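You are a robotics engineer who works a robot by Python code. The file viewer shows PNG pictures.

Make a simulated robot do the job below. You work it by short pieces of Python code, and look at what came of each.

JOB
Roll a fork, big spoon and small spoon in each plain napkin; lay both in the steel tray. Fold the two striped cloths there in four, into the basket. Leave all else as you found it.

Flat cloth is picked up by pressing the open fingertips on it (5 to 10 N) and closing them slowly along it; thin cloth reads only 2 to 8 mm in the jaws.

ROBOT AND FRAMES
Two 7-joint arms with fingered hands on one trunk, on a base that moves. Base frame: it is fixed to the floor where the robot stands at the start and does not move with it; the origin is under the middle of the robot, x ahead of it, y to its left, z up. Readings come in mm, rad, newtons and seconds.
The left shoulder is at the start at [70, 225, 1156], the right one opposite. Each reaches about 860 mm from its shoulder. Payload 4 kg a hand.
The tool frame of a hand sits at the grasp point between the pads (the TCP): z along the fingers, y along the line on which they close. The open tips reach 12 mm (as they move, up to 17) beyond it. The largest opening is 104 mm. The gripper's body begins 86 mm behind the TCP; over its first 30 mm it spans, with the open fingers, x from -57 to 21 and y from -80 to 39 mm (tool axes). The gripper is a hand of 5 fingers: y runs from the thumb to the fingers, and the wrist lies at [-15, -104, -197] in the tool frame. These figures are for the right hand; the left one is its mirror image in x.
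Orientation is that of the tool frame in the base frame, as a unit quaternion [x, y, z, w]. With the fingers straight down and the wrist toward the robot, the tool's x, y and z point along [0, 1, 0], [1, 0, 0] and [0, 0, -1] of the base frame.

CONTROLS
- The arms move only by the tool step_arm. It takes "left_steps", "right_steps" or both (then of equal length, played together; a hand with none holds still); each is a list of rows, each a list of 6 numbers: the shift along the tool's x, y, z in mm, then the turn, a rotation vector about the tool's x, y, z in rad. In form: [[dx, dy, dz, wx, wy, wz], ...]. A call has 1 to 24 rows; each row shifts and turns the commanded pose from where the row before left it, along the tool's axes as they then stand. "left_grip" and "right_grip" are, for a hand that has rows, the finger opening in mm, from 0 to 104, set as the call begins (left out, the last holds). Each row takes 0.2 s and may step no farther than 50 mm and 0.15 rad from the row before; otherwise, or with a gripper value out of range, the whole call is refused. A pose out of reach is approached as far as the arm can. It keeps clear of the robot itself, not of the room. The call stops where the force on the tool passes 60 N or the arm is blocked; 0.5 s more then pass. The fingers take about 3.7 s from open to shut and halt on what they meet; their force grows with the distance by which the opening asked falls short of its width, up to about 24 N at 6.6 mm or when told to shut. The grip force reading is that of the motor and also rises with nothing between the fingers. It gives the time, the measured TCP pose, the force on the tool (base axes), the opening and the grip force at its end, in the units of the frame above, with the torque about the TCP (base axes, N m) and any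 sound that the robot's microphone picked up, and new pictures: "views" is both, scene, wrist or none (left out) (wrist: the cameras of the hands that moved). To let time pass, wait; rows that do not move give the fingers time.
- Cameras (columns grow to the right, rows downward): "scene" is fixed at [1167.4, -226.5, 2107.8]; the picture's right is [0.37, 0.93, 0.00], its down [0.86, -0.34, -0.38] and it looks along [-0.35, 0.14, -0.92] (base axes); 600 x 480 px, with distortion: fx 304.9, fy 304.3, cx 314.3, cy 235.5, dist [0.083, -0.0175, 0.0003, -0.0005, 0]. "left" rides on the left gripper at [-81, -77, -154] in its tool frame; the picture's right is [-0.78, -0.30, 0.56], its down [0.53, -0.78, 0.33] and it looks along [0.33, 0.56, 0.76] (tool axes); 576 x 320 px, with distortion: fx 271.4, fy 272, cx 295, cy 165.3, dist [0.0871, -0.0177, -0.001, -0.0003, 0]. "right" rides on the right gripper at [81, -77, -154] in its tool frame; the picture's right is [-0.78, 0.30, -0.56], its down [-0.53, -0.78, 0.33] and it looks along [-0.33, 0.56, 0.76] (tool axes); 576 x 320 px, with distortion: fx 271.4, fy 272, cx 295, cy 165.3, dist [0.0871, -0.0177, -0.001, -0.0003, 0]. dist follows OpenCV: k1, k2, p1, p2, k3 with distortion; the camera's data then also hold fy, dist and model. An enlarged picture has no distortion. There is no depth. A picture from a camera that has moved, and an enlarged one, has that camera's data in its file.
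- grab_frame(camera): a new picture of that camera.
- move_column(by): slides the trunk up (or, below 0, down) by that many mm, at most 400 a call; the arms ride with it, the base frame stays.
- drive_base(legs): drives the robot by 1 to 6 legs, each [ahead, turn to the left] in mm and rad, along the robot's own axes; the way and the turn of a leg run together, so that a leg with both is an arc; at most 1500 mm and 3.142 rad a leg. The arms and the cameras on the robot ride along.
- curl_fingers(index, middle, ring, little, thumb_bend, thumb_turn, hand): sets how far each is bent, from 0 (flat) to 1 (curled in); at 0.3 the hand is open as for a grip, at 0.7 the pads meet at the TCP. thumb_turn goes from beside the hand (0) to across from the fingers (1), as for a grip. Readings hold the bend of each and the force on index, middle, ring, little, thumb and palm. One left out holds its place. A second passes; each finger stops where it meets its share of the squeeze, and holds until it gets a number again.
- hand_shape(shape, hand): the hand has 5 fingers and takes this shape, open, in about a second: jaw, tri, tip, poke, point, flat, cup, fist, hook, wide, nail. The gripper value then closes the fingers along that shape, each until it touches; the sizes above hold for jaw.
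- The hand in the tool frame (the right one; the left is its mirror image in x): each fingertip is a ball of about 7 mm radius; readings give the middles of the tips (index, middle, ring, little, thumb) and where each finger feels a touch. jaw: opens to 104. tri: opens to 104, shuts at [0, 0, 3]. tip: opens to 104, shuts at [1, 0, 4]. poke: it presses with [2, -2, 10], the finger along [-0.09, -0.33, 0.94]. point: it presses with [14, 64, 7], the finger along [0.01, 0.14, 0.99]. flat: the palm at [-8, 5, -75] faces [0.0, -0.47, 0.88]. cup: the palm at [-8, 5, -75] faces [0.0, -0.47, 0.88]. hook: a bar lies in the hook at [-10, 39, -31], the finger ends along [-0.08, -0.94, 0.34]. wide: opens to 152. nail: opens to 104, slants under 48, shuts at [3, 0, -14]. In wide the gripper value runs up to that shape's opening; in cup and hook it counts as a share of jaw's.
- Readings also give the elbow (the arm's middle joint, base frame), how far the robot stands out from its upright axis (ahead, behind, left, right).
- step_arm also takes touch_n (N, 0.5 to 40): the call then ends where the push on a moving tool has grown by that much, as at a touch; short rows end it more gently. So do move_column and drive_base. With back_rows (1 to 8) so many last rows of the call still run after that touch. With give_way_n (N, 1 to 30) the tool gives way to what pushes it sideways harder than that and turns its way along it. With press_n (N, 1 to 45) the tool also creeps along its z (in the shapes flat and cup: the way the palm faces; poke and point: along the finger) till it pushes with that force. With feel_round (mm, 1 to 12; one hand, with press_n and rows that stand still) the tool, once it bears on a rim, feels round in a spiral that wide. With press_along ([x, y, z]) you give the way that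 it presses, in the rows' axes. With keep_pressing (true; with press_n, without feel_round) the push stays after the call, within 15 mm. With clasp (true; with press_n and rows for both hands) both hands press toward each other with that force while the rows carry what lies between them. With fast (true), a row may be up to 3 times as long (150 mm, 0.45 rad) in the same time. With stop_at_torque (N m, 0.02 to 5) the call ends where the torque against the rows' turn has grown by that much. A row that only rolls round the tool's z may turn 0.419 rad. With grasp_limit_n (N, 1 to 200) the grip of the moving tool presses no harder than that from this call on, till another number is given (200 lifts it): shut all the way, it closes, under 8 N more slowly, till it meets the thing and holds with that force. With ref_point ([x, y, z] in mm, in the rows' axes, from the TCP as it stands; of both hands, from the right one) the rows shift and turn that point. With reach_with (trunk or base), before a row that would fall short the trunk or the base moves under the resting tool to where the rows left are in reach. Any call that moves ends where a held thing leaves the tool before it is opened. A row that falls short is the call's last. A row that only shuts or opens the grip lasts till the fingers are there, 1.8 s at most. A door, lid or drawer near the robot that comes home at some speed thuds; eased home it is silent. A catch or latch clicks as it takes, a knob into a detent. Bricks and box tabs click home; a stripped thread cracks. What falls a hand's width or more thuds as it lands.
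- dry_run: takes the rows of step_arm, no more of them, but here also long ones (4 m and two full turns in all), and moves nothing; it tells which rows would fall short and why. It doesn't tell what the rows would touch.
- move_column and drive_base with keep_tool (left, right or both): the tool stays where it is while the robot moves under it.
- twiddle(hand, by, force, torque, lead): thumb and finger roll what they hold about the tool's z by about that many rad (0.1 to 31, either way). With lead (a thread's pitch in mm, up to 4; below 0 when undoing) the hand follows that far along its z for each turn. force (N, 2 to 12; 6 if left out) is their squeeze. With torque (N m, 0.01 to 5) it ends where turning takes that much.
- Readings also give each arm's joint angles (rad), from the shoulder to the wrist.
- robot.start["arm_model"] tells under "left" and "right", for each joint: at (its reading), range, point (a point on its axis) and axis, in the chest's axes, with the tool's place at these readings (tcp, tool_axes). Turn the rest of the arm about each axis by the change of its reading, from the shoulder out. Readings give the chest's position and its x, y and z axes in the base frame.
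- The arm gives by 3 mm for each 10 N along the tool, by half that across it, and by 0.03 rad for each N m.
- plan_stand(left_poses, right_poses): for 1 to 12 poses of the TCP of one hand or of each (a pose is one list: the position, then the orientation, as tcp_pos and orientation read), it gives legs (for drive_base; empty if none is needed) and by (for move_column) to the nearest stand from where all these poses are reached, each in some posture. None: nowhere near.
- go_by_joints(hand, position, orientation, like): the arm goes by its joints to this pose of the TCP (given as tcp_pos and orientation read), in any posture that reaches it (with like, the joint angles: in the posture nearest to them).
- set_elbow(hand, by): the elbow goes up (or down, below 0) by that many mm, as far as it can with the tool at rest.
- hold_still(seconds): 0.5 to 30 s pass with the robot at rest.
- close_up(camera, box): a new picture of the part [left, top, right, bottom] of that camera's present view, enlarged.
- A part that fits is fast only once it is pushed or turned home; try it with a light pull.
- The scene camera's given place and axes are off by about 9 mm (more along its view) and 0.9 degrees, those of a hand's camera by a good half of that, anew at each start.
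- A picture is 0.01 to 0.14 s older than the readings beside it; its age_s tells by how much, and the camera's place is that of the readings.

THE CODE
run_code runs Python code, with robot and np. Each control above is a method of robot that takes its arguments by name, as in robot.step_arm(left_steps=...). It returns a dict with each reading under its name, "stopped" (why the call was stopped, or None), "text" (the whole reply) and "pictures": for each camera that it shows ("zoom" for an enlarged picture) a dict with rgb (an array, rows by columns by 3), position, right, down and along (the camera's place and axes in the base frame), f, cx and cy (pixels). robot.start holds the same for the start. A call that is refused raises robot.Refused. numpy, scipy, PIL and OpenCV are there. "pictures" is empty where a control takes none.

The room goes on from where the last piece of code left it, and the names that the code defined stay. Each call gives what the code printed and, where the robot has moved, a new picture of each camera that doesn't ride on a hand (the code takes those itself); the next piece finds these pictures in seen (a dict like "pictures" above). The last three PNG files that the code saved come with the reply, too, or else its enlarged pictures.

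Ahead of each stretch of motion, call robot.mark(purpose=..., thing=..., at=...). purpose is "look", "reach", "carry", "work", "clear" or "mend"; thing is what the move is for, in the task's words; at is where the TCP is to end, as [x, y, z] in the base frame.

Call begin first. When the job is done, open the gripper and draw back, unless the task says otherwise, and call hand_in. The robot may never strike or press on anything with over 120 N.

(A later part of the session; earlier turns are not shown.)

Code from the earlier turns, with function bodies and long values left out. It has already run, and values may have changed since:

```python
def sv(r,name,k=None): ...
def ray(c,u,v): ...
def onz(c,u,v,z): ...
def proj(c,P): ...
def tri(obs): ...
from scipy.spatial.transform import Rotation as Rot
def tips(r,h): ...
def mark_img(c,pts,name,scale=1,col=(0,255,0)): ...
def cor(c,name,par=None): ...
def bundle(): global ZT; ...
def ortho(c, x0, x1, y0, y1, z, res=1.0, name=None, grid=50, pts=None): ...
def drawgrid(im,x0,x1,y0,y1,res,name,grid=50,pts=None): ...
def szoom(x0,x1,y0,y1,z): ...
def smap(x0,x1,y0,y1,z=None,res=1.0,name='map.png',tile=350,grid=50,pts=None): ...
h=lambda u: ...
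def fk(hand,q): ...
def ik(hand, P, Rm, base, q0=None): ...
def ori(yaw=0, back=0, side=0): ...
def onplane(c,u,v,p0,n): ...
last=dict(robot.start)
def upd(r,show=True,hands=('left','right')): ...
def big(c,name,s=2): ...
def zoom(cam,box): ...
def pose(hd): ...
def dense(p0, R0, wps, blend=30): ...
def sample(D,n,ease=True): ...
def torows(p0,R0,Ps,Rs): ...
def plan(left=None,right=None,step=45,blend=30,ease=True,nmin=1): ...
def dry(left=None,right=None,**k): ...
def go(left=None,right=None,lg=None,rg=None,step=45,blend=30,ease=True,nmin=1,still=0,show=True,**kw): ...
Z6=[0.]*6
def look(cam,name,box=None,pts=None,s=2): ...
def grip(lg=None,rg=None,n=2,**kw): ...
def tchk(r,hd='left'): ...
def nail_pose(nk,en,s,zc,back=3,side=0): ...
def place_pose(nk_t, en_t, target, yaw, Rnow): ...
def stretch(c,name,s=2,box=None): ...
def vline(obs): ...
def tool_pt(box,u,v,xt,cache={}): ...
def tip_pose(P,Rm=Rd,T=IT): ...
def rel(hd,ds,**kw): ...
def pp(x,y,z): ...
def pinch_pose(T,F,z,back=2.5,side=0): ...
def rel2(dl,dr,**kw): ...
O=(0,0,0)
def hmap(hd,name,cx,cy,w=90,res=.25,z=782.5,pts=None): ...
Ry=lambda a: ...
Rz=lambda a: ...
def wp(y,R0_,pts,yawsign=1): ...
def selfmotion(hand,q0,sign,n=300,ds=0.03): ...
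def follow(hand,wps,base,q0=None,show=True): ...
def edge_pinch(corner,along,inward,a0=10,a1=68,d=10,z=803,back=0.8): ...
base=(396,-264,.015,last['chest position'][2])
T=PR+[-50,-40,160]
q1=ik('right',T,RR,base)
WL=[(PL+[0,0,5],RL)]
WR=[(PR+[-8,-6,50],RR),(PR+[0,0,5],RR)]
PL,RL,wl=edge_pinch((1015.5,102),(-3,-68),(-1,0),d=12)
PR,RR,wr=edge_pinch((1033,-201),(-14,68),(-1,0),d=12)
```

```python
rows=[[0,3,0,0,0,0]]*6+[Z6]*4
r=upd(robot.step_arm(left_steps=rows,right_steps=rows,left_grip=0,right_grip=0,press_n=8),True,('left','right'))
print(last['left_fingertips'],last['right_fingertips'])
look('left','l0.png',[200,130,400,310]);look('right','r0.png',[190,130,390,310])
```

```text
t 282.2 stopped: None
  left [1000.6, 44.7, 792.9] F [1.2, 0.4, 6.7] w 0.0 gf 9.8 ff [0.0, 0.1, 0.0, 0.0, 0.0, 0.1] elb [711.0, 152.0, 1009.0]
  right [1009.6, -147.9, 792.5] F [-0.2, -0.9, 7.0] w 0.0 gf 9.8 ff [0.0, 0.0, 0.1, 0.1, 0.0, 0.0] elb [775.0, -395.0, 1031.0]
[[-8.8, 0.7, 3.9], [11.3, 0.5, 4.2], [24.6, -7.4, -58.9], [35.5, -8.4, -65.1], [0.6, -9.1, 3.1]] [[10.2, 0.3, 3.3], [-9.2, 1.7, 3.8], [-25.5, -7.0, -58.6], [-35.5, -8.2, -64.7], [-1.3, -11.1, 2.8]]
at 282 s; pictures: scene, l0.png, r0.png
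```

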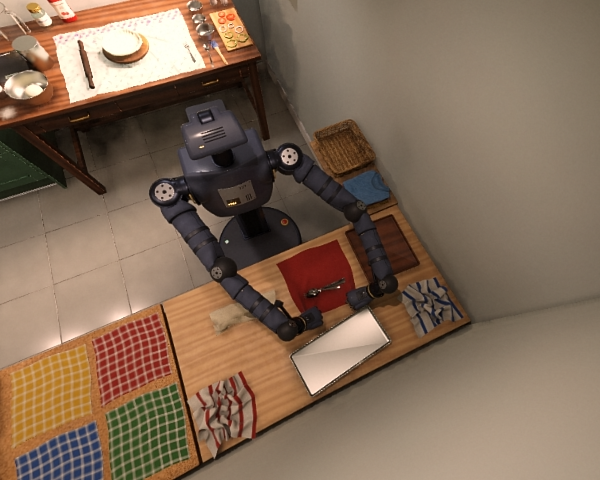

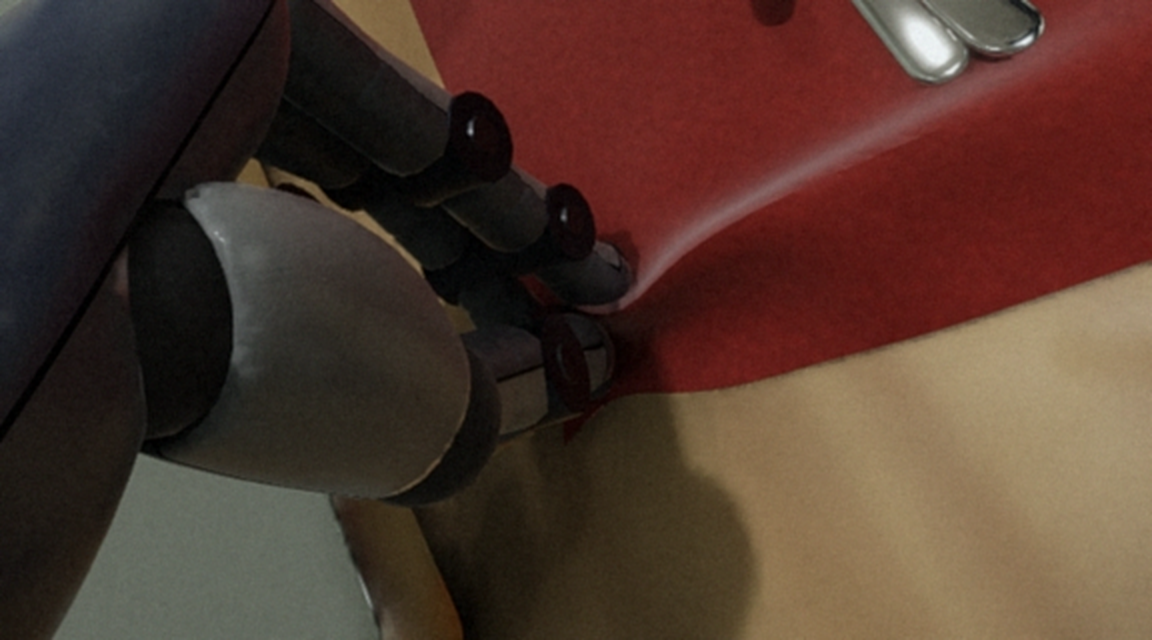

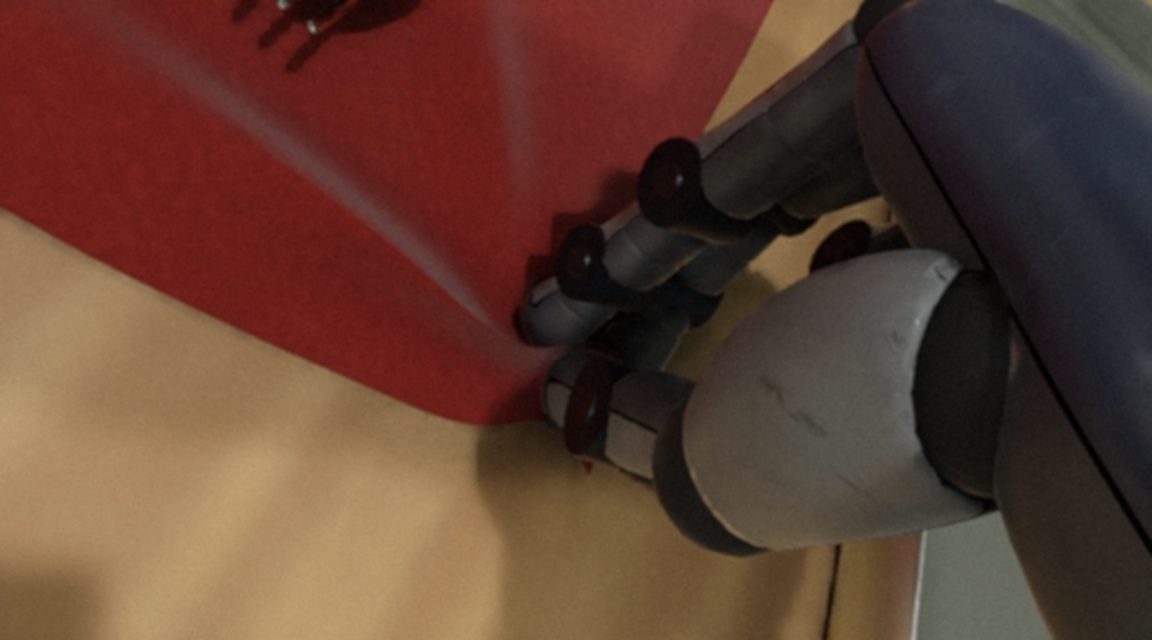

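```python
pl,Rl=pose('left');pr,Rr=pose('right')
def wq(y,R0_,pts,dx=0): return [(np.array([x+dx,y,z],float),Ry(-a)@R0_) for x,z,a in pts]
Rr1=Rz(-6)@Rr
pts=[(996,808,3),(985,826,14),(962,845,32),(935,850,48),(912,842,58),(897,833,61)]
WL=wq(44,Rl,pts);WR=wq(-147,Rr1,pts,4)
dry(left=WL,right=WR)
print(follow('left',WL,(396,-264,.015,last['chest position'][2]))[-1],follow('right',WR,(396,-264,.015,last['chest position'][2]))[-1])
robot.mark(purpose='work',thing='red napkin, roll the far edge over the cutlery',at=[897,44,833])
r=go(left=WL[:2],right=WR[:2],step=15,blend=8)
print(last['left_fingertips'],last['right_fingertips'])
look('left','l0.png');look('right','r0.png')
```

```text
10 rows; every row is in reach
left fingertips at the last pose, as now bent (base frame): [[897.0, 44.0, 819.0], [906.0, 44.0, 836.0], [858.0, 51.0, 879.0], [858.0, 52.0, 892.0], [901.0, 53.0, 829.0]]
right fingertips at the last pose, as now bent (base frame): [[899.0, -148.0, 819.0], [909.0, -145.0, 835.0], [862.0, -153.0, 880.0], [862.0, -153.0, 893.0], [905.0, -157.0, 829.0]]
left [0.0, 0.0, 0.0, 0.0, 0.0, 0.0] [ 0.02  1.4  -0.48  2.03  2.24 -0.2  -2.39] [ 476.  286. 1051.]
right [0.0, 0.0, 0.0, 0.0, 0.0, 0.0] [ 0.82  0.28 -1.35  1.93  0.03 -1.   -0.36] [ 708. -556.  897.]
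(0.0, array([ 0.02,  1.4 , -0.48,  2.03,  2.24, -0.2 , -2.39]), array([ 476.,  286., 1051.])) (0.0, array([ 0.82,  0.28, -1.35,  1.93,  0.03, -1.  , -0.36]), array([ 708., -556.,  897.]))
t 284.0 stopped: None
  left [985.8, 44.1, 822.0] F [-0.2, -2.4, -1.5] w 0.0 gf 10.1 ff [0.0, 0.1, 0.0, 0.1, 0.0, 0.0] elb [653.0, 209.0, 1003.9]
  right [989.4, -147.1, 821.4] F [-2.0, 2.6, 0.6] w 0.0 gf 10.8 ff [0.0, 0.0, 0.1, 0.0, 0.1, 0.0] elb [783.0, -503.0, 1012.0]
[[-8.8, 0.7, 3.9], [11.3, 0.5, 4.2], [25.2, -3.7, -64.6], [37.3, -4.6, -70.7], [0.6, -9.1, 3.1]] [[10.2, 0.3, 3.3], [-9.2, 1.7, 3.8], [-24.9, -3.9, -65.9], [-36.5, -6.2, -71.0], [0.1, -10.4, 3.1]]
at 284 s; pictures: scene, l0.png, r0.png
```

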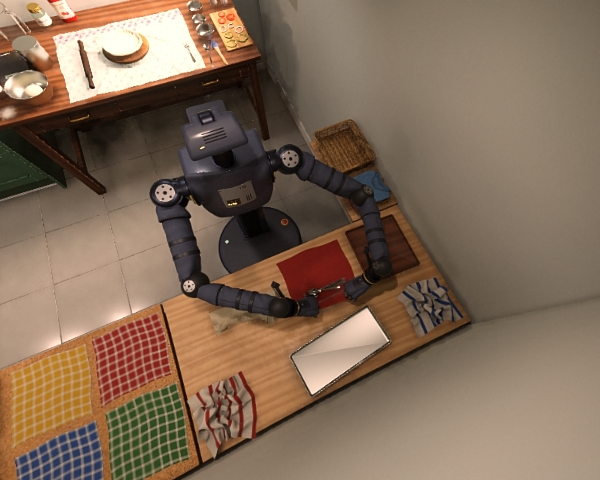

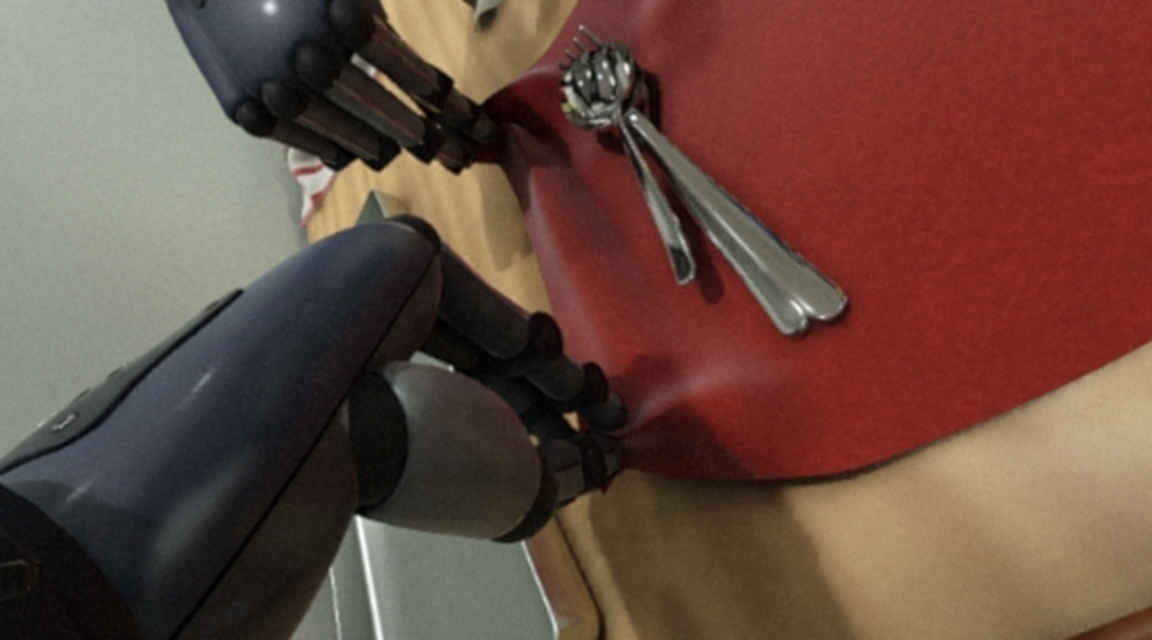

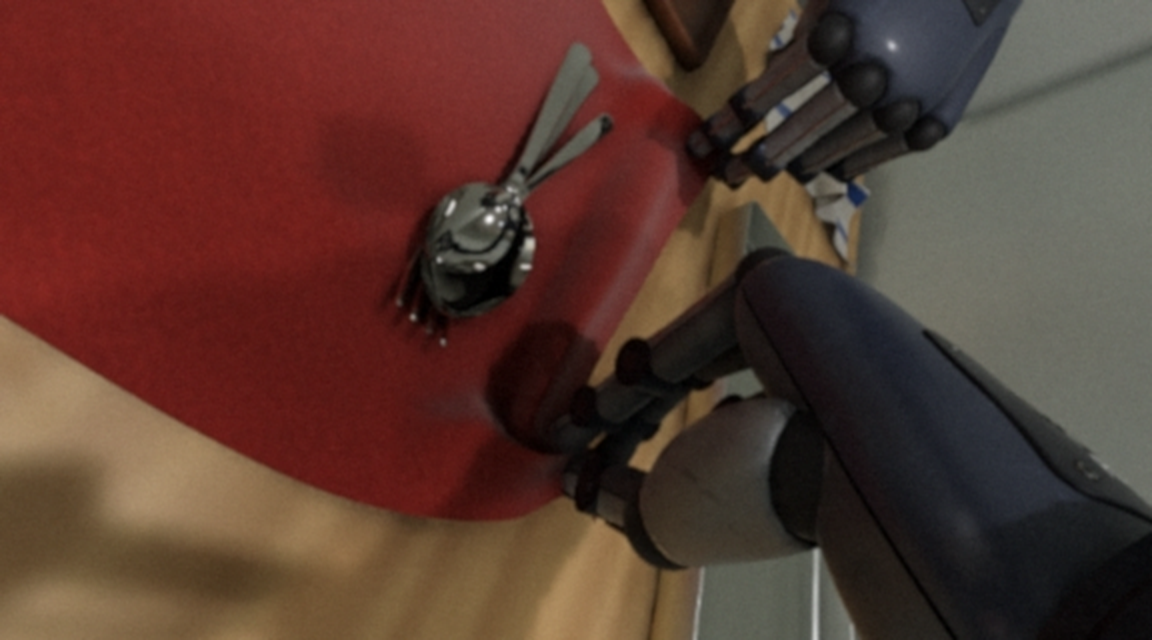

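```python
r=go(left=WL[2:5],right=WR[2:5],step=15,blend=10)
print(last['left_fingertips'],last['right_fingertips'])
look('left','l0.png');look('right','r0.png')
smap(820,1040,-230,130,800,0.4,'m1.png')
```

```text
t 288.2 stopped: None
  left [911.0, 43.7, 841.3] F [-1.1, -5.0, -0.8] w 0.0 gf 10.4 ff [0.0, 0.0, 0.0, 0.0, 0.0, 0.0] elb [491.0, 286.0, 1053.0]
  right [915.1, -147.1, 842.0] F [-0.5, 0.9, 0.2] w 0.0 gf 9.9 ff [0.0, 0.1, 0.1, 0.1, 0.1, 0.1] elb [746.0, -564.0, 952.0]
[[-9.4, 1.8, 4.0], [10.5, 0.1, 3.0], [25.2, -3.7, -64.6], [37.3, -4.6, -70.7], [0.6, -9.1, 3.1]] [[10.2, 0.3, 3.3], [-9.2, 1.7, 3.8], [-24.9, -3.9, -65.9], [-36.5, -6.2, -71.0], [0.1, -10.4, 3.1]]
at 288 s; pictures: scene, l0.png, r0.png, m1.png
```

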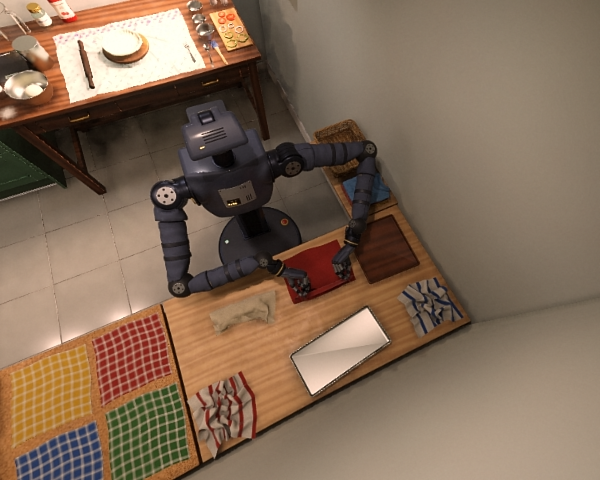

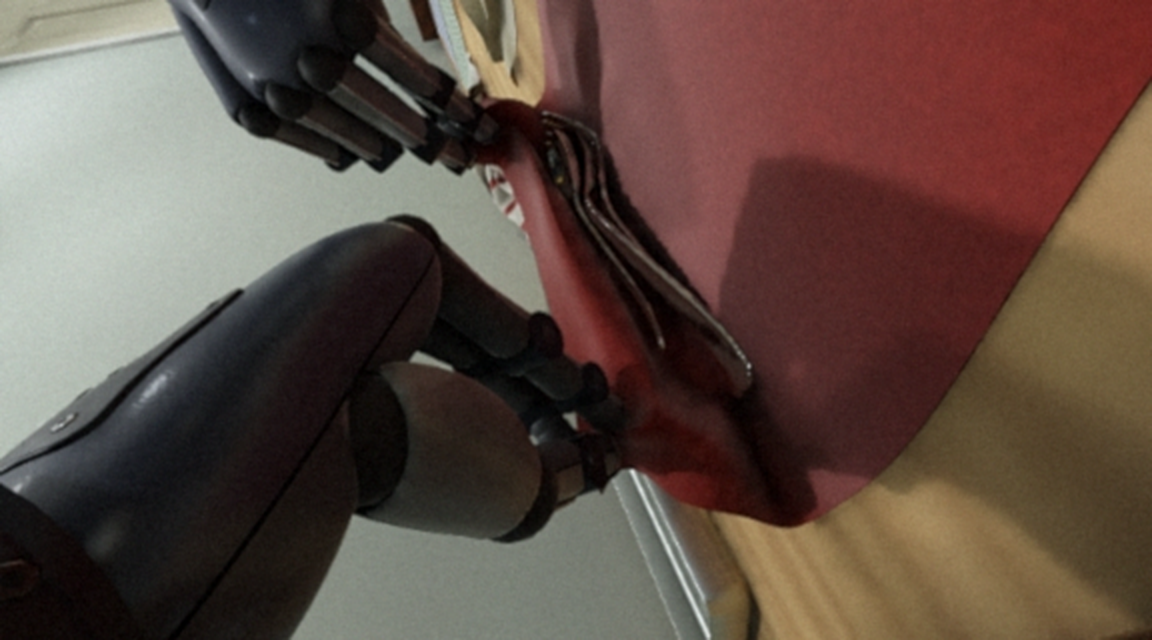

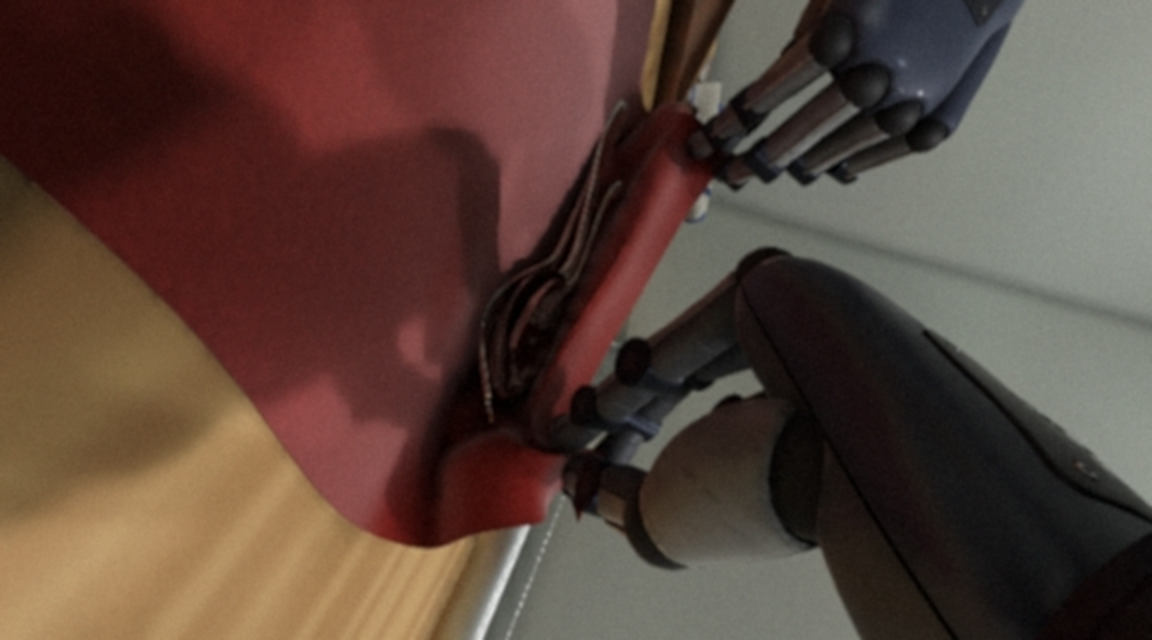

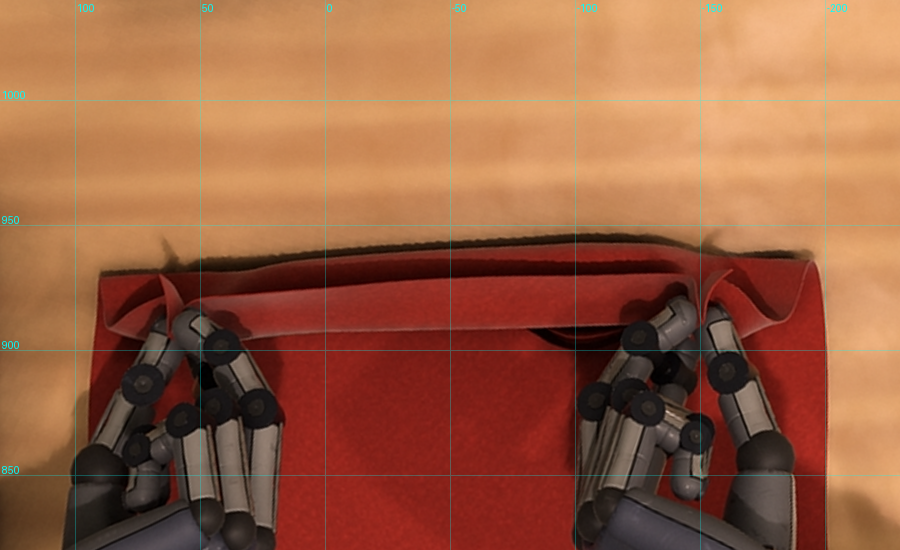

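```python
Rx=lambda a:Rot.from_euler('x',a,degrees=True).as_matrix()
def lowest(hd,P,Rm):
    m=1 if hd=='right' else -1
    pts=np.array([[81,-77,-154,28],[10,38,-45,9],[10,4,4,7],[21,39,-100,0],[21,-60,-100,0],[-57,39,-100,0],[-57,-60,-100,0],[-15,-104,-197,48],[0,-30,-45,12],[-38,30,-50,9]],float);pts[:,0]*=m
    W=P+pts[:,:3]@Rm.T;z=W[:,2]-pts[:,3];i=z.argmin();return round(z[i]),i,W[0].round(),round(z[0])
pts=[(902,842,72,22),(892,841,88,42)]
WL=[(np.array([x,44,z],float),Rx(f)@Ry(-a)@Rl) for x,z,a,f in pts]
WR=[(np.array([x+2,-147,z],float),Rx(-f)@Ry(-a)@Rr1) for x,z,a,f in pts]
for w in WL: print(lowest('left',*w))
for w in WR: print(lowest('right',*w))
dry(left=WL,right=WR)
B=(396,-264,.015,last['chest position'][2]);follow('left',WL,B);follow('right',WR,B);print(last['left_joint angles'],last['right_joint angles'])
```

```text
(820, np.int64(0), array([733., 131., 848.]), 820)
(800, np.int64(1), array([737., 154., 842.]), 814)
(820, np.int64(1), array([ 736., -235.,  853.]), 825)
(799, np.int64(1), array([ 739., -257.,  848.]), 820)
9 rows; every row is in reach
left fingertips at the last pose, as now bent (base frame): [[896.0, 49.0, 833.0], [896.0, 36.0, 849.0], [828.0, 29.0, 864.0], [823.0, 21.0, 873.0], [896.0, 50.0, 848.0]]
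right fingertips at the last pose, as now bent (base frame): [[897.0, -154.0, 834.0], [899.0, -140.0, 846.0], [830.0, -130.0, 863.0], [825.0, -123.0, 873.0], [898.0, -154.0, 848.0]]
left [0.0, 0.0] [-0.33  1.14 -0.1   2.19  0.73 -0.37 -1.96] [431. 260. 976.]
right [0.0, 0.0] [ 1.22  0.1  -1.85  1.89  0.03 -1.36 -0.61] [ 778. -498.  996.]
[0.26, 1.4, -0.66, 2.0, 2.047, -0.258, -2.124] [1.035, 0.304, -1.499, 1.906, 0.15, -0.958, -0.187]
at 288 s; pictures: scene
```

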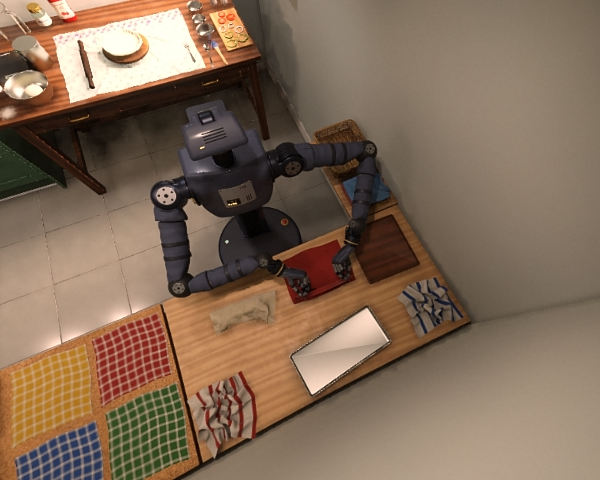

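```python
r=go(left=WL,right=WR,step=15,blend=10,touch_n=15)
print(last['left_fingertips'],last['right_fingertips'])
look('left','l0.png');look('right','r0.png')
smap(820,1040,-230,130,800,0.4,'m1.png')
```

```text
t 292.8 stopped: None
  left [892.6, 43.7, 841.4] F [-1.4, -6.3, -2.5] w 0.0 gf 10.0 ff [0.1, 0.1, 0.1, 0.0, 0.1, 0.0] elb [467.0, 284.0, 1039.0]
  right [894.8, -146.3, 841.0] F [-1.3, 2.8, -1.3] w 0.0 gf 10.3 ff [0.0, 0.0, 0.1, 0.1, 0.0, 0.1] elb [777.0, -497.0, 996.0]
[[-9.4, 1.8, 4.0], [10.5, 0.1, 3.0], [25.2, -3.7, -64.6], [37.3, -4.6, -70.7], [0.6, -9.1, 3.1]] [[10.2, 0.3, 3.3], [-9.2, 1.7, 3.8], [-24.9, -3.9, -65.9], [-36.5, -6.2, -71.0], [-2.0, -9.8, 3.1]]
at 293 s; pictures: scene, l0.png, r0.png, m1.png
```

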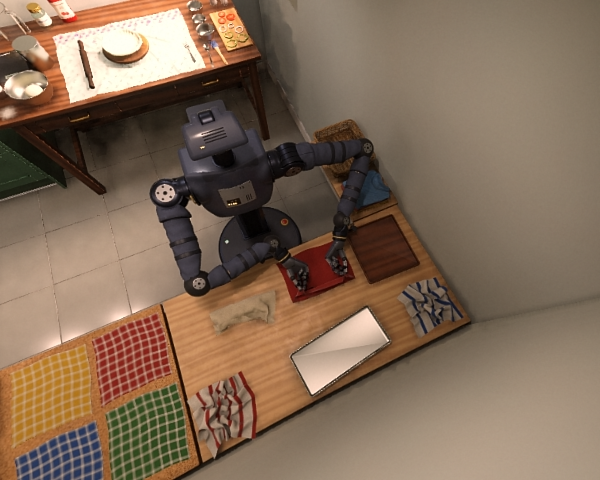

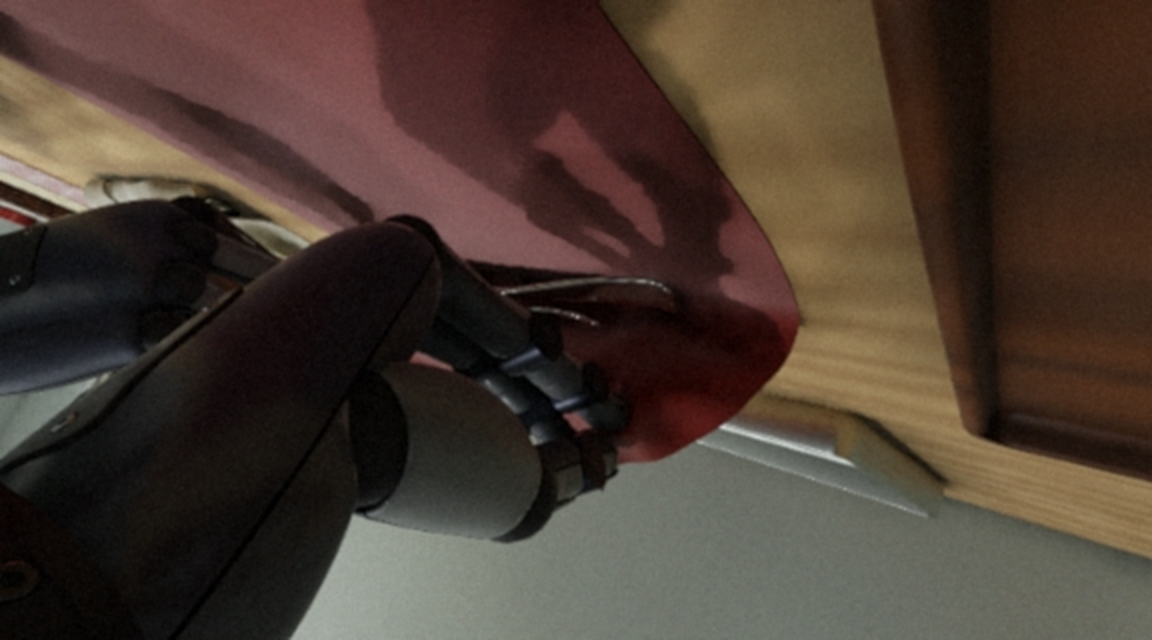

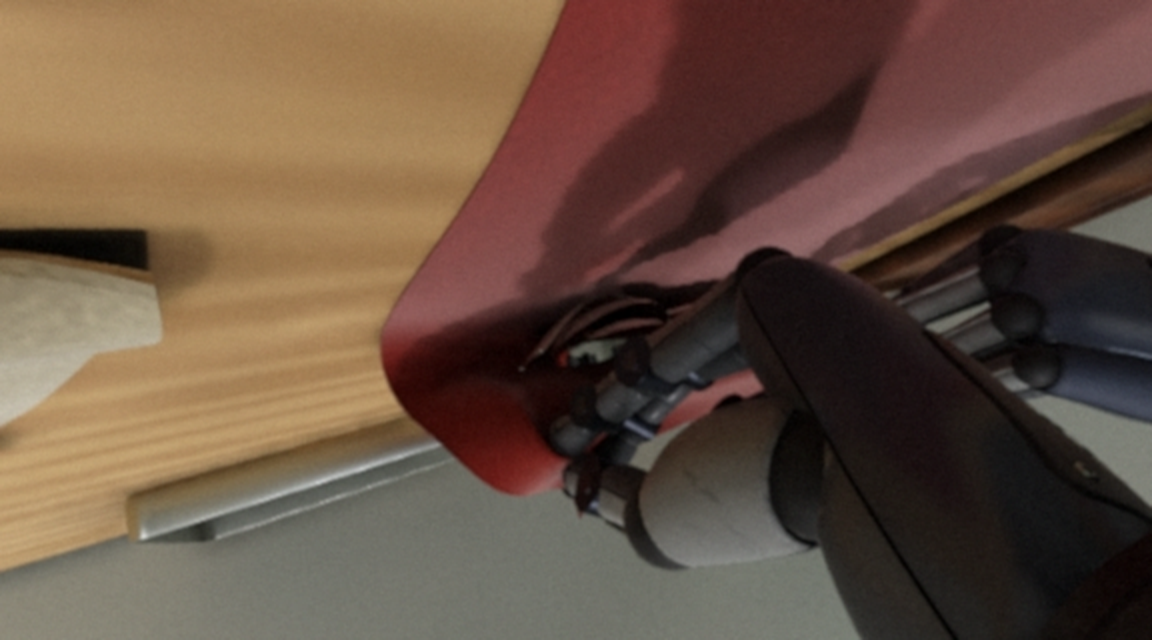

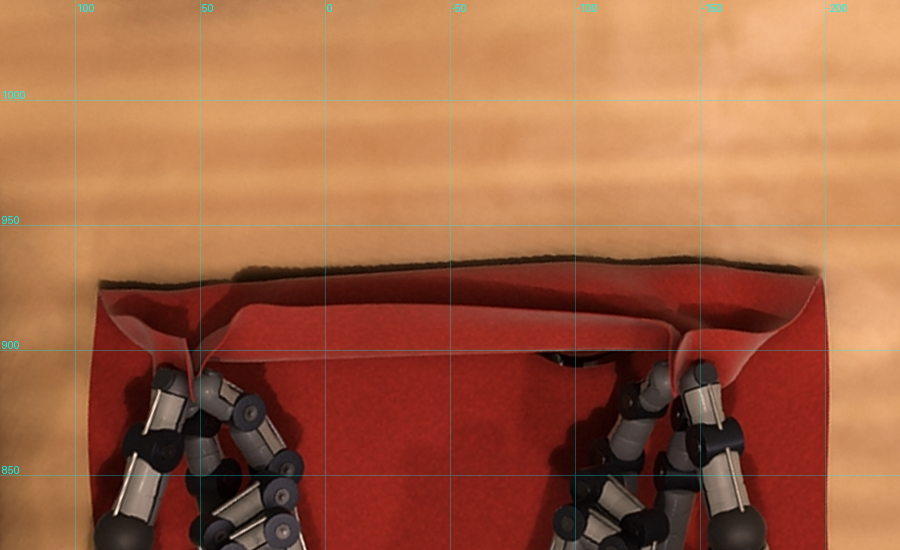

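```python
robot.mark(purpose='clear',thing='red napkin, far edge',at=[840,60,870])
pl,Rl2=pose('left');pr,Rr2=pose('right')
r=go(left=[(pl+[-6,3,-2],Rl2)],right=[(pr+[-6,-3,-2],Rr2)],nmin=2)
r=grip(lg=22,rg=22,n=4)
WL=[(pl+[-30,4,6],Rl2),(np.array([830,55,875.]),Rx(15)@Ry(-60)@Rl)]
WR=[(pr+[-30,-4,6],Rr2),(np.array([835,-160,875.]),Rx(-15)@Ry(-60)@Rr1)]
r=go(left=WL,right=WR,step=25)
look('left','l0.png');look('right','r0.png')
smap(820,1040,-230,130,800,0.4,'m1.png')
```

```text
t 293.7 stopped: None
  left [886.7, 46.2, 839.0] F [-1.9, -6.6, -2.2] w 0.0 gf 10.3 ff [0.1, 0.0, 0.1, 0.0, 0.0, 0.0] elb [461.0, 284.0, 1041.0]
  right [889.3, -149.2, 838.7] F [-1.2, 2.3, -1.2] w 0.0 gf 10.2 ff [0.0, 0.0, 0.1, 0.1, 0.0, 0.1] elb [777.0, -498.0, 998.0]
t 295.2 stopped: None
  left [886.7, 46.7, 838.8] F [-1.8, -4.9, -1.5] w 24.0 gf 0.1 ff [0.0, 0.0, 0.0, 0.0, 0.0, 0.0] elb [461.0, 284.0, 1041.0]
  right [889.3, -149.5, 838.8] F [-1.2, 0.2, -1.3] w 21.6 gf 0.1 ff [0.0, 0.0, 0.0, 0.1, 0.0, 0.0] elb [777.0, -498.0, 998.0]
t 297.8 stopped: None
  left [830.1, 55.5, 874.8] F [-1.4, -5.5, -1.1] w 24.0 gf 0.1 ff [0.1, 0.1, 0.0, 0.0, 0.0, 0.1] elb [408.0, 285.0, 1071.0]
  right [834.6, -160.0, 875.0] F [-1.6, 0.6, -1.0] w 21.6 gf 0.0 ff [0.0, 0.1, 0.0, 0.1, 0.1, 0.1] elb [760.0, -525.0, 964.0]
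at 298 s; pictures: scene, l0.png, r0.png, m1.png
```

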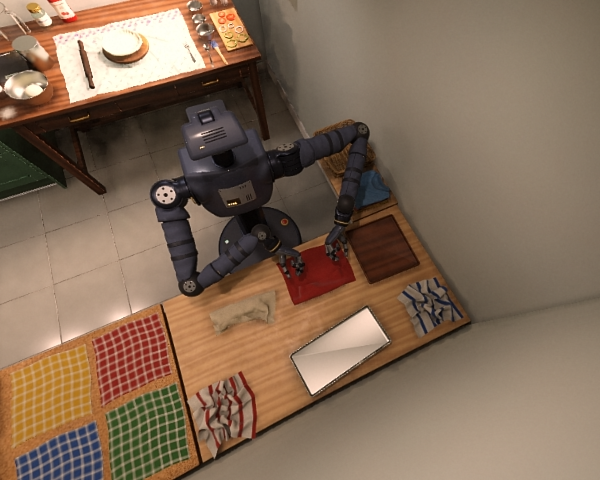

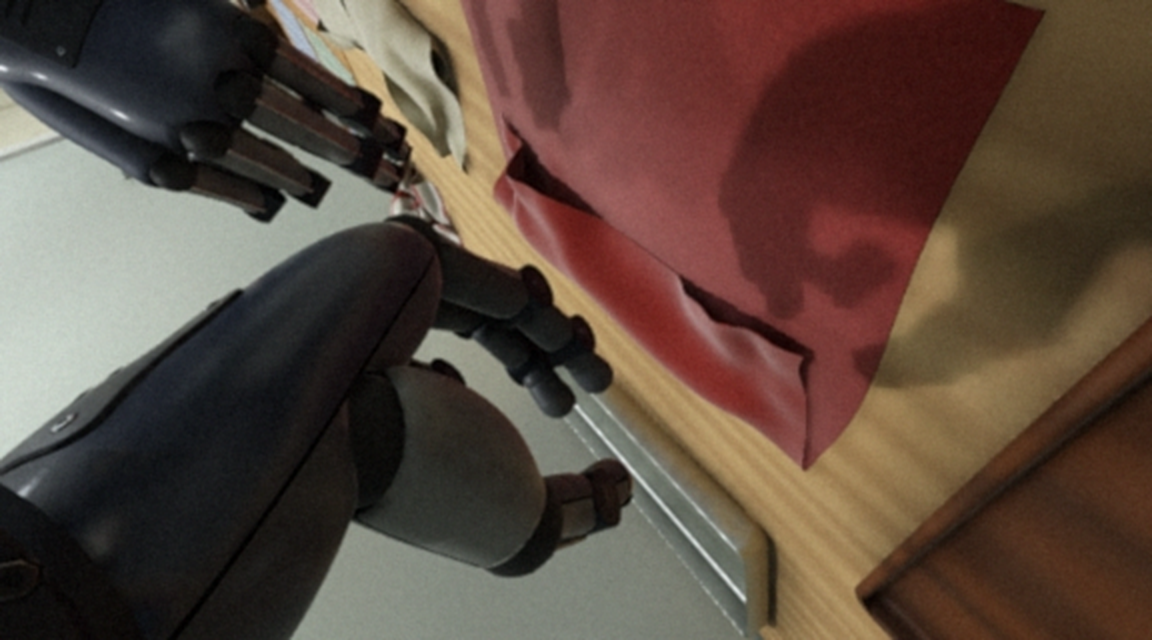

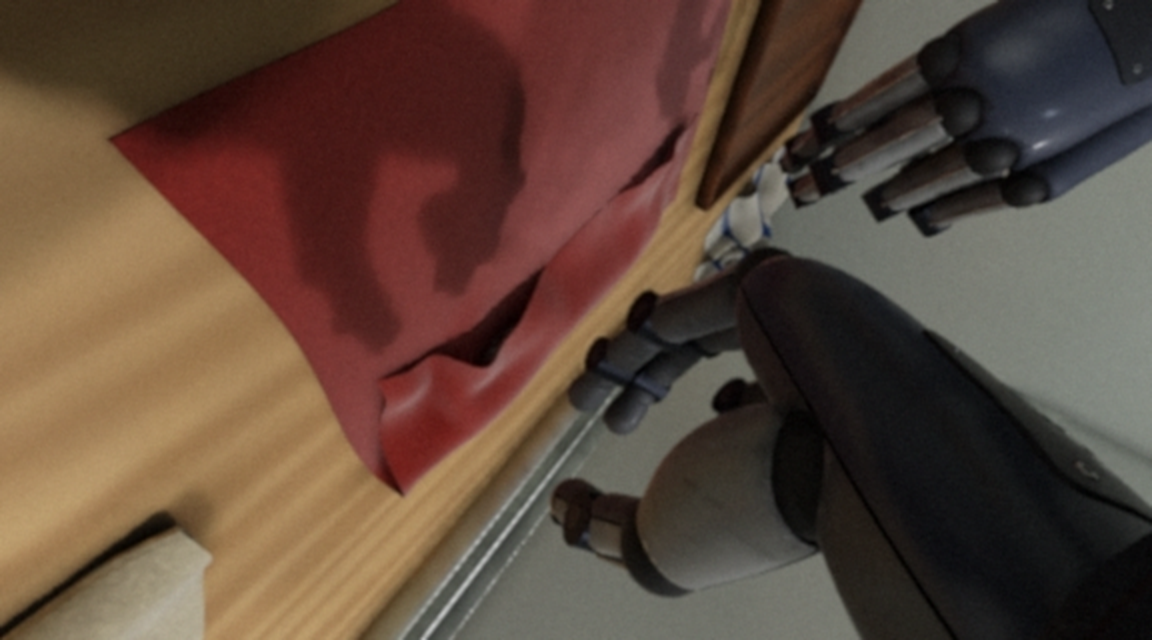

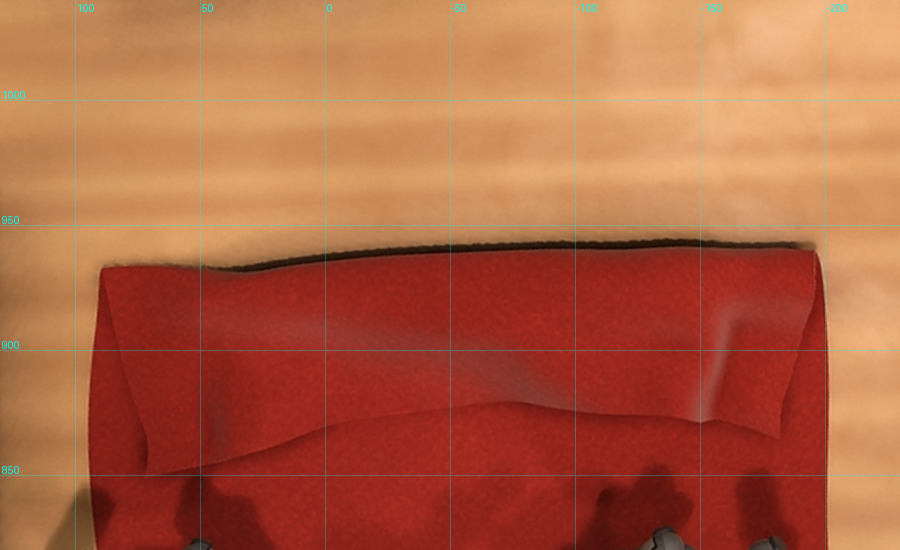

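```python
print(last['left_joint angles'],last['right_joint angles'])
NL=np.array([713,89.]);NR=np.array([731,-211.])
PL,RL,wl=edge_pinch(NL,NR-NL,(1,0),d=14);PR,RR,wr=edge_pinch(NR,NL-NR,(1,0),d=14)
WL=[(np.array([790,55,870.]),Ry(-30)@RL),(PL+[0,0,30],RL)];WR=[(np.array([800,-165,870.]),Ry(-30)@RR),(PR+[0,0,30],RR)]
dry(left=WL,right=WR)
follow('left',WL,B);follow('right',WR,B)
for q,e in selfmotion('left',last['left_joint angles'],-1)[::15]: print(q.round(2),(e+np.array(last['chest position'])).round())
smap(660,900,-240,130,783,0.4,'m1.png')
```

```text
[-1.056, 1.332, 0.714, 2.351, 1.258, -0.436, -1.536] [1.086, 0.185, -1.534, 2.131, 0.232, -1.463, -0.3]
10 rows; every row is in reach
left fingertips at the last pose, as now bent (base frame): [[721.0, 32.0, 830.0], [739.0, 33.0, 830.0], [753.0, 60.0, 889.0], [765.0, 62.0, 895.0], [728.0, 71.0, 830.0]]
right fingertips at the last pose, as now bent (base frame): [[732.0, -155.0, 830.0], [750.0, -153.0, 830.0], [768.0, -178.0, 889.0], [779.0, -178.0, 895.0], [744.0, -191.0, 830.0]]
left [0.0, 0.0] [-1.03  1.54  0.74  2.12  2.04 -1.03 -1.24] [ 468.  292. 1104.]
right [0.0, 0.0] [ 0.86  0.29 -1.14  2.03  1.1  -1.34 -0.15] [ 720. -562.  913.]
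[-1.03  1.33  0.7   2.35  1.26 -0.44 -1.54] [ 415.  284. 1068.]
[-0.73  1.18  0.49  2.35  1.29 -0.62 -1.65] [ 401.  270. 1018.]
[-0.49  0.95  0.41  2.35  1.28 -0.88 -1.76] [393. 234. 943.]
[-0.32  0.68  0.43  2.35  1.23 -1.17 -1.87] [404. 175. 872.]
[-0.17  0.42  0.5   2.35  1.15 -1.46 -1.99] [434. 103. 819.]
[-0.01  0.17  0.6   2.35  1.04 -1.74 -2.13] [479.  27. 792.]
[ 0.16 -0.05  0.72  2.35  0.89 -1.98 -2.3 ] [533. -42. 793.]
at 298 s; pictures: scene, m1.png
```

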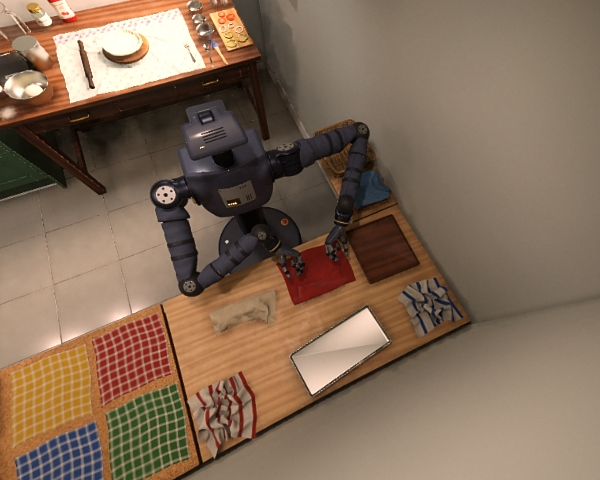

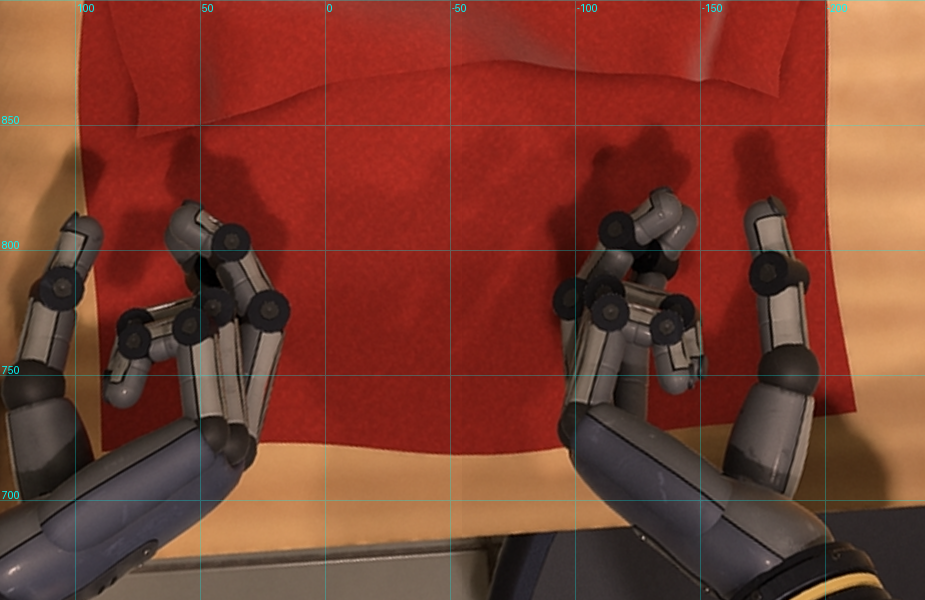

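```python
PL,RL,wl=edge_pinch((720,89),(2,-64),(1,0),d=13);PR,RR,wr=edge_pinch((735,-212),(-8,72),(1,0),d=13)
robot.mark(purpose='reach',thing='red napkin, near corners',at=[float(x) for x in PL])
WL=[(np.array([800,55,865.]),Ry(-18)@RL),(PL+[10,0,25],Ry(-2)@RL),(PL+[0,0,4],RL)];WR=[(np.array([805,-168,865.]),Ry(-18)@RR),(PR+[10,0,25],Ry(-2)@RR),(PR+[0,0,4],RR)]
r=go(left=WL,right=WR,lg=wl,rg=wr,step=35,still=1)
print(last['left_joint angles'],last['right_joint angles'])
print(tips(last,'left')[[0,1,4]],tips(last,'right')[[0,1,4]])
hmap('left','h1.png',740,55,70);hmap('right','h2.png',750,-175,70)
```

```text
t 300.6 stopped: None
  left [733.5, 50.1, 807.0] F [0.4, -0.2, 0.0] w 42.7 gf 0.0 ff [0.1, 0.0, 0.0, 0.0, 0.0, 0.1] elb [489.0, 292.0, 1119.0]
  right [743.0, -172.4, 807.5] F [1.5, 2.8, -1.1] w 41.1 gf 0.0 ff [0.1, 0.1, 0.0, 0.0, 0.1, 0.0] elb [714.0, -568.0, 910.0]
[-0.871, 1.623, 0.463, 2.07, 2.094, -0.922, -1.34] [0.846, 0.312, -1.183, 1.979, 1.124, -1.272, -0.248]
[[725.893  20.958 803.047]
 [743.552  22.46  803.163]
 [732.398  79.726 803.424]] [[ 731.039 -144.238  804.222]
 [ 748.378 -142.715  803.926]
 [ 747.237 -200.242  803.935]]
at 301 s; pictures: scene, h1.png, h2.png
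```

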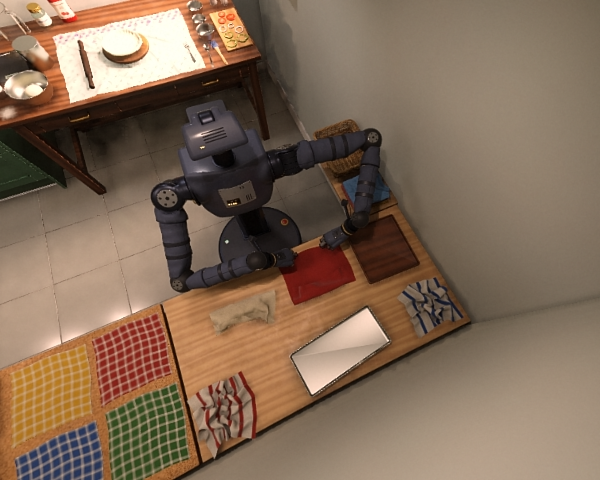

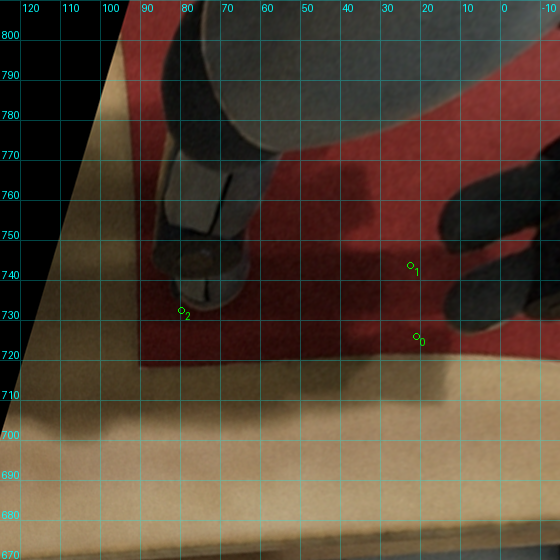

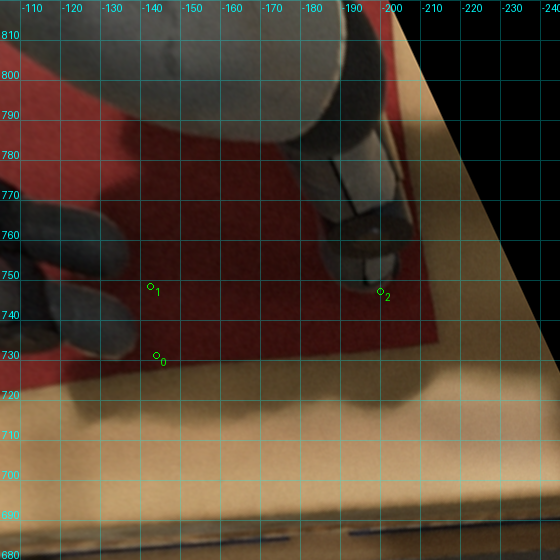

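```python
for s in (-1,1):
  o=selfmotion('left',last['left_joint angles'],s)
  for q,e in o[::10][:16]+o[-1:]: print(s,q.round(2),(e+np.array(last['chest position'])).round())
```

```text
-1 [-0.89  1.62  0.48  2.07  2.09 -0.92 -1.34] [ 497.  290. 1118.]
-1 [-1.1   1.61  0.7   2.07  2.08 -0.94 -1.33] [ 495.  291. 1114.]
-1 [-1.16  1.61  0.77  2.07  2.07 -0.94 -1.33] [ 494.  291. 1113.]
1 [-0.85  1.63  0.44  2.07  2.1  -0.92 -1.34] [ 497.  290. 1120.]
1 [-0.66  1.67  0.22  2.07  2.14 -0.88 -1.37] [ 503.  289. 1132.]
1 [-0.56  1.78  0.05  2.07  2.27 -0.79 -1.47] [ 519.  284. 1163.]
1 [-0.56  1.91 -0.04  2.07  2.45 -0.69 -1.61] [ 540.  273. 1197.]
1 [-0.58  2.02 -0.1   2.07  2.65 -0.62 -1.78] [ 560.  259. 1224.]
1 [-0.6   2.13 -0.14  2.07  2.85 -0.58 -1.96] [ 579.  243. 1246.]
1 [-0.61  2.14 -0.15  2.07  2.87 -0.57 -1.98] [ 581.  242. 1248.]
at 301 s; pictures: none, as the robot has not moved
```

```python
robot.mark(purpose='work',thing='red napkin, pinch near corners',at=[734,32,792])
r=rel2([(0,0.5,-6),(0,0,-5),(0,0,-2),O,O,O],[(1,-2,-6),(0,0,-5),(0,0,-2.5),O,O,O],press_n=8)
print(tips(last,'left')[[0,1,4]],tips(last,'right')[[0,1,4]])
rows=[[0,3,0,0,0,0]]*6+[Z6]*4
r=upd(robot.step_arm(left_steps=rows,right_steps=rows,left_grip=0,right_grip=0,press_n=8),True,('left','right'))
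print(last['left_fingertips'],last['right_fingertips'])
look('left','l0.png',[200,130,400,310]);look('right','r0.png',[190,130,390,310])
```

```text
t 302.2 stopped: None
  left [734.0, 49.8, 792.6] F [-1.5, -0.3, 11.3] w 42.0 gf 0.1 ff [0.0, 0.0, 0.0, 0.1, 0.4, 0.0] elb [501.0, 290.0, 1127.0]
  right [744.4, -174.2, 792.2] F [-0.2, 1.1, 6.6] w 44.0 gf 0.0 ff [0.0, 0.0, 0.0, 0.0, 0.1, 0.0] elb [709.0, -570.0, 905.0]
[[727.183  21.622 788.966]
 [743.648  20.077 788.612]
 [732.688  80.248 789.45 ]] [[ 733.284 -147.069  789.333]
 [ 749.802 -144.529  788.552]
 [ 747.422 -204.401  787.636]]
t 304.7 stopped: None
  left [735.2, 33.0, 793.4] F [0.3, 0.6, 7.4] w 0.0 gf 10.2 ff [0.0, 0.1, 0.0, 0.0, 3.9, 0.1] elb [515.0, 288.0, 1136.0]
  right [741.9, -156.8, 792.9] F [2.1, -1.6, 8.9] w 0.0 gf 9.7 ff [0.1, 0.0, 0.0, 0.0, 2.3, 0.0] elb [713.0, -554.0, 903.0]
[[-9.3, 0.0, 2.3], [7.6, 1.3, 5.5], [25.0, -7.0, -56.9], [35.5, -8.0, -64.9], [1.0, -13.7, 3.5]] [[8.6, 0.1, 3.3], [-8.4, 0.0, 4.1], [-24.8, -7.0, -57.5], [-36.2, -8.0, -64.3], [0.5, -13.6, 4.7]]
at 305 s; pictures: scene, l0.png, r0.png
```

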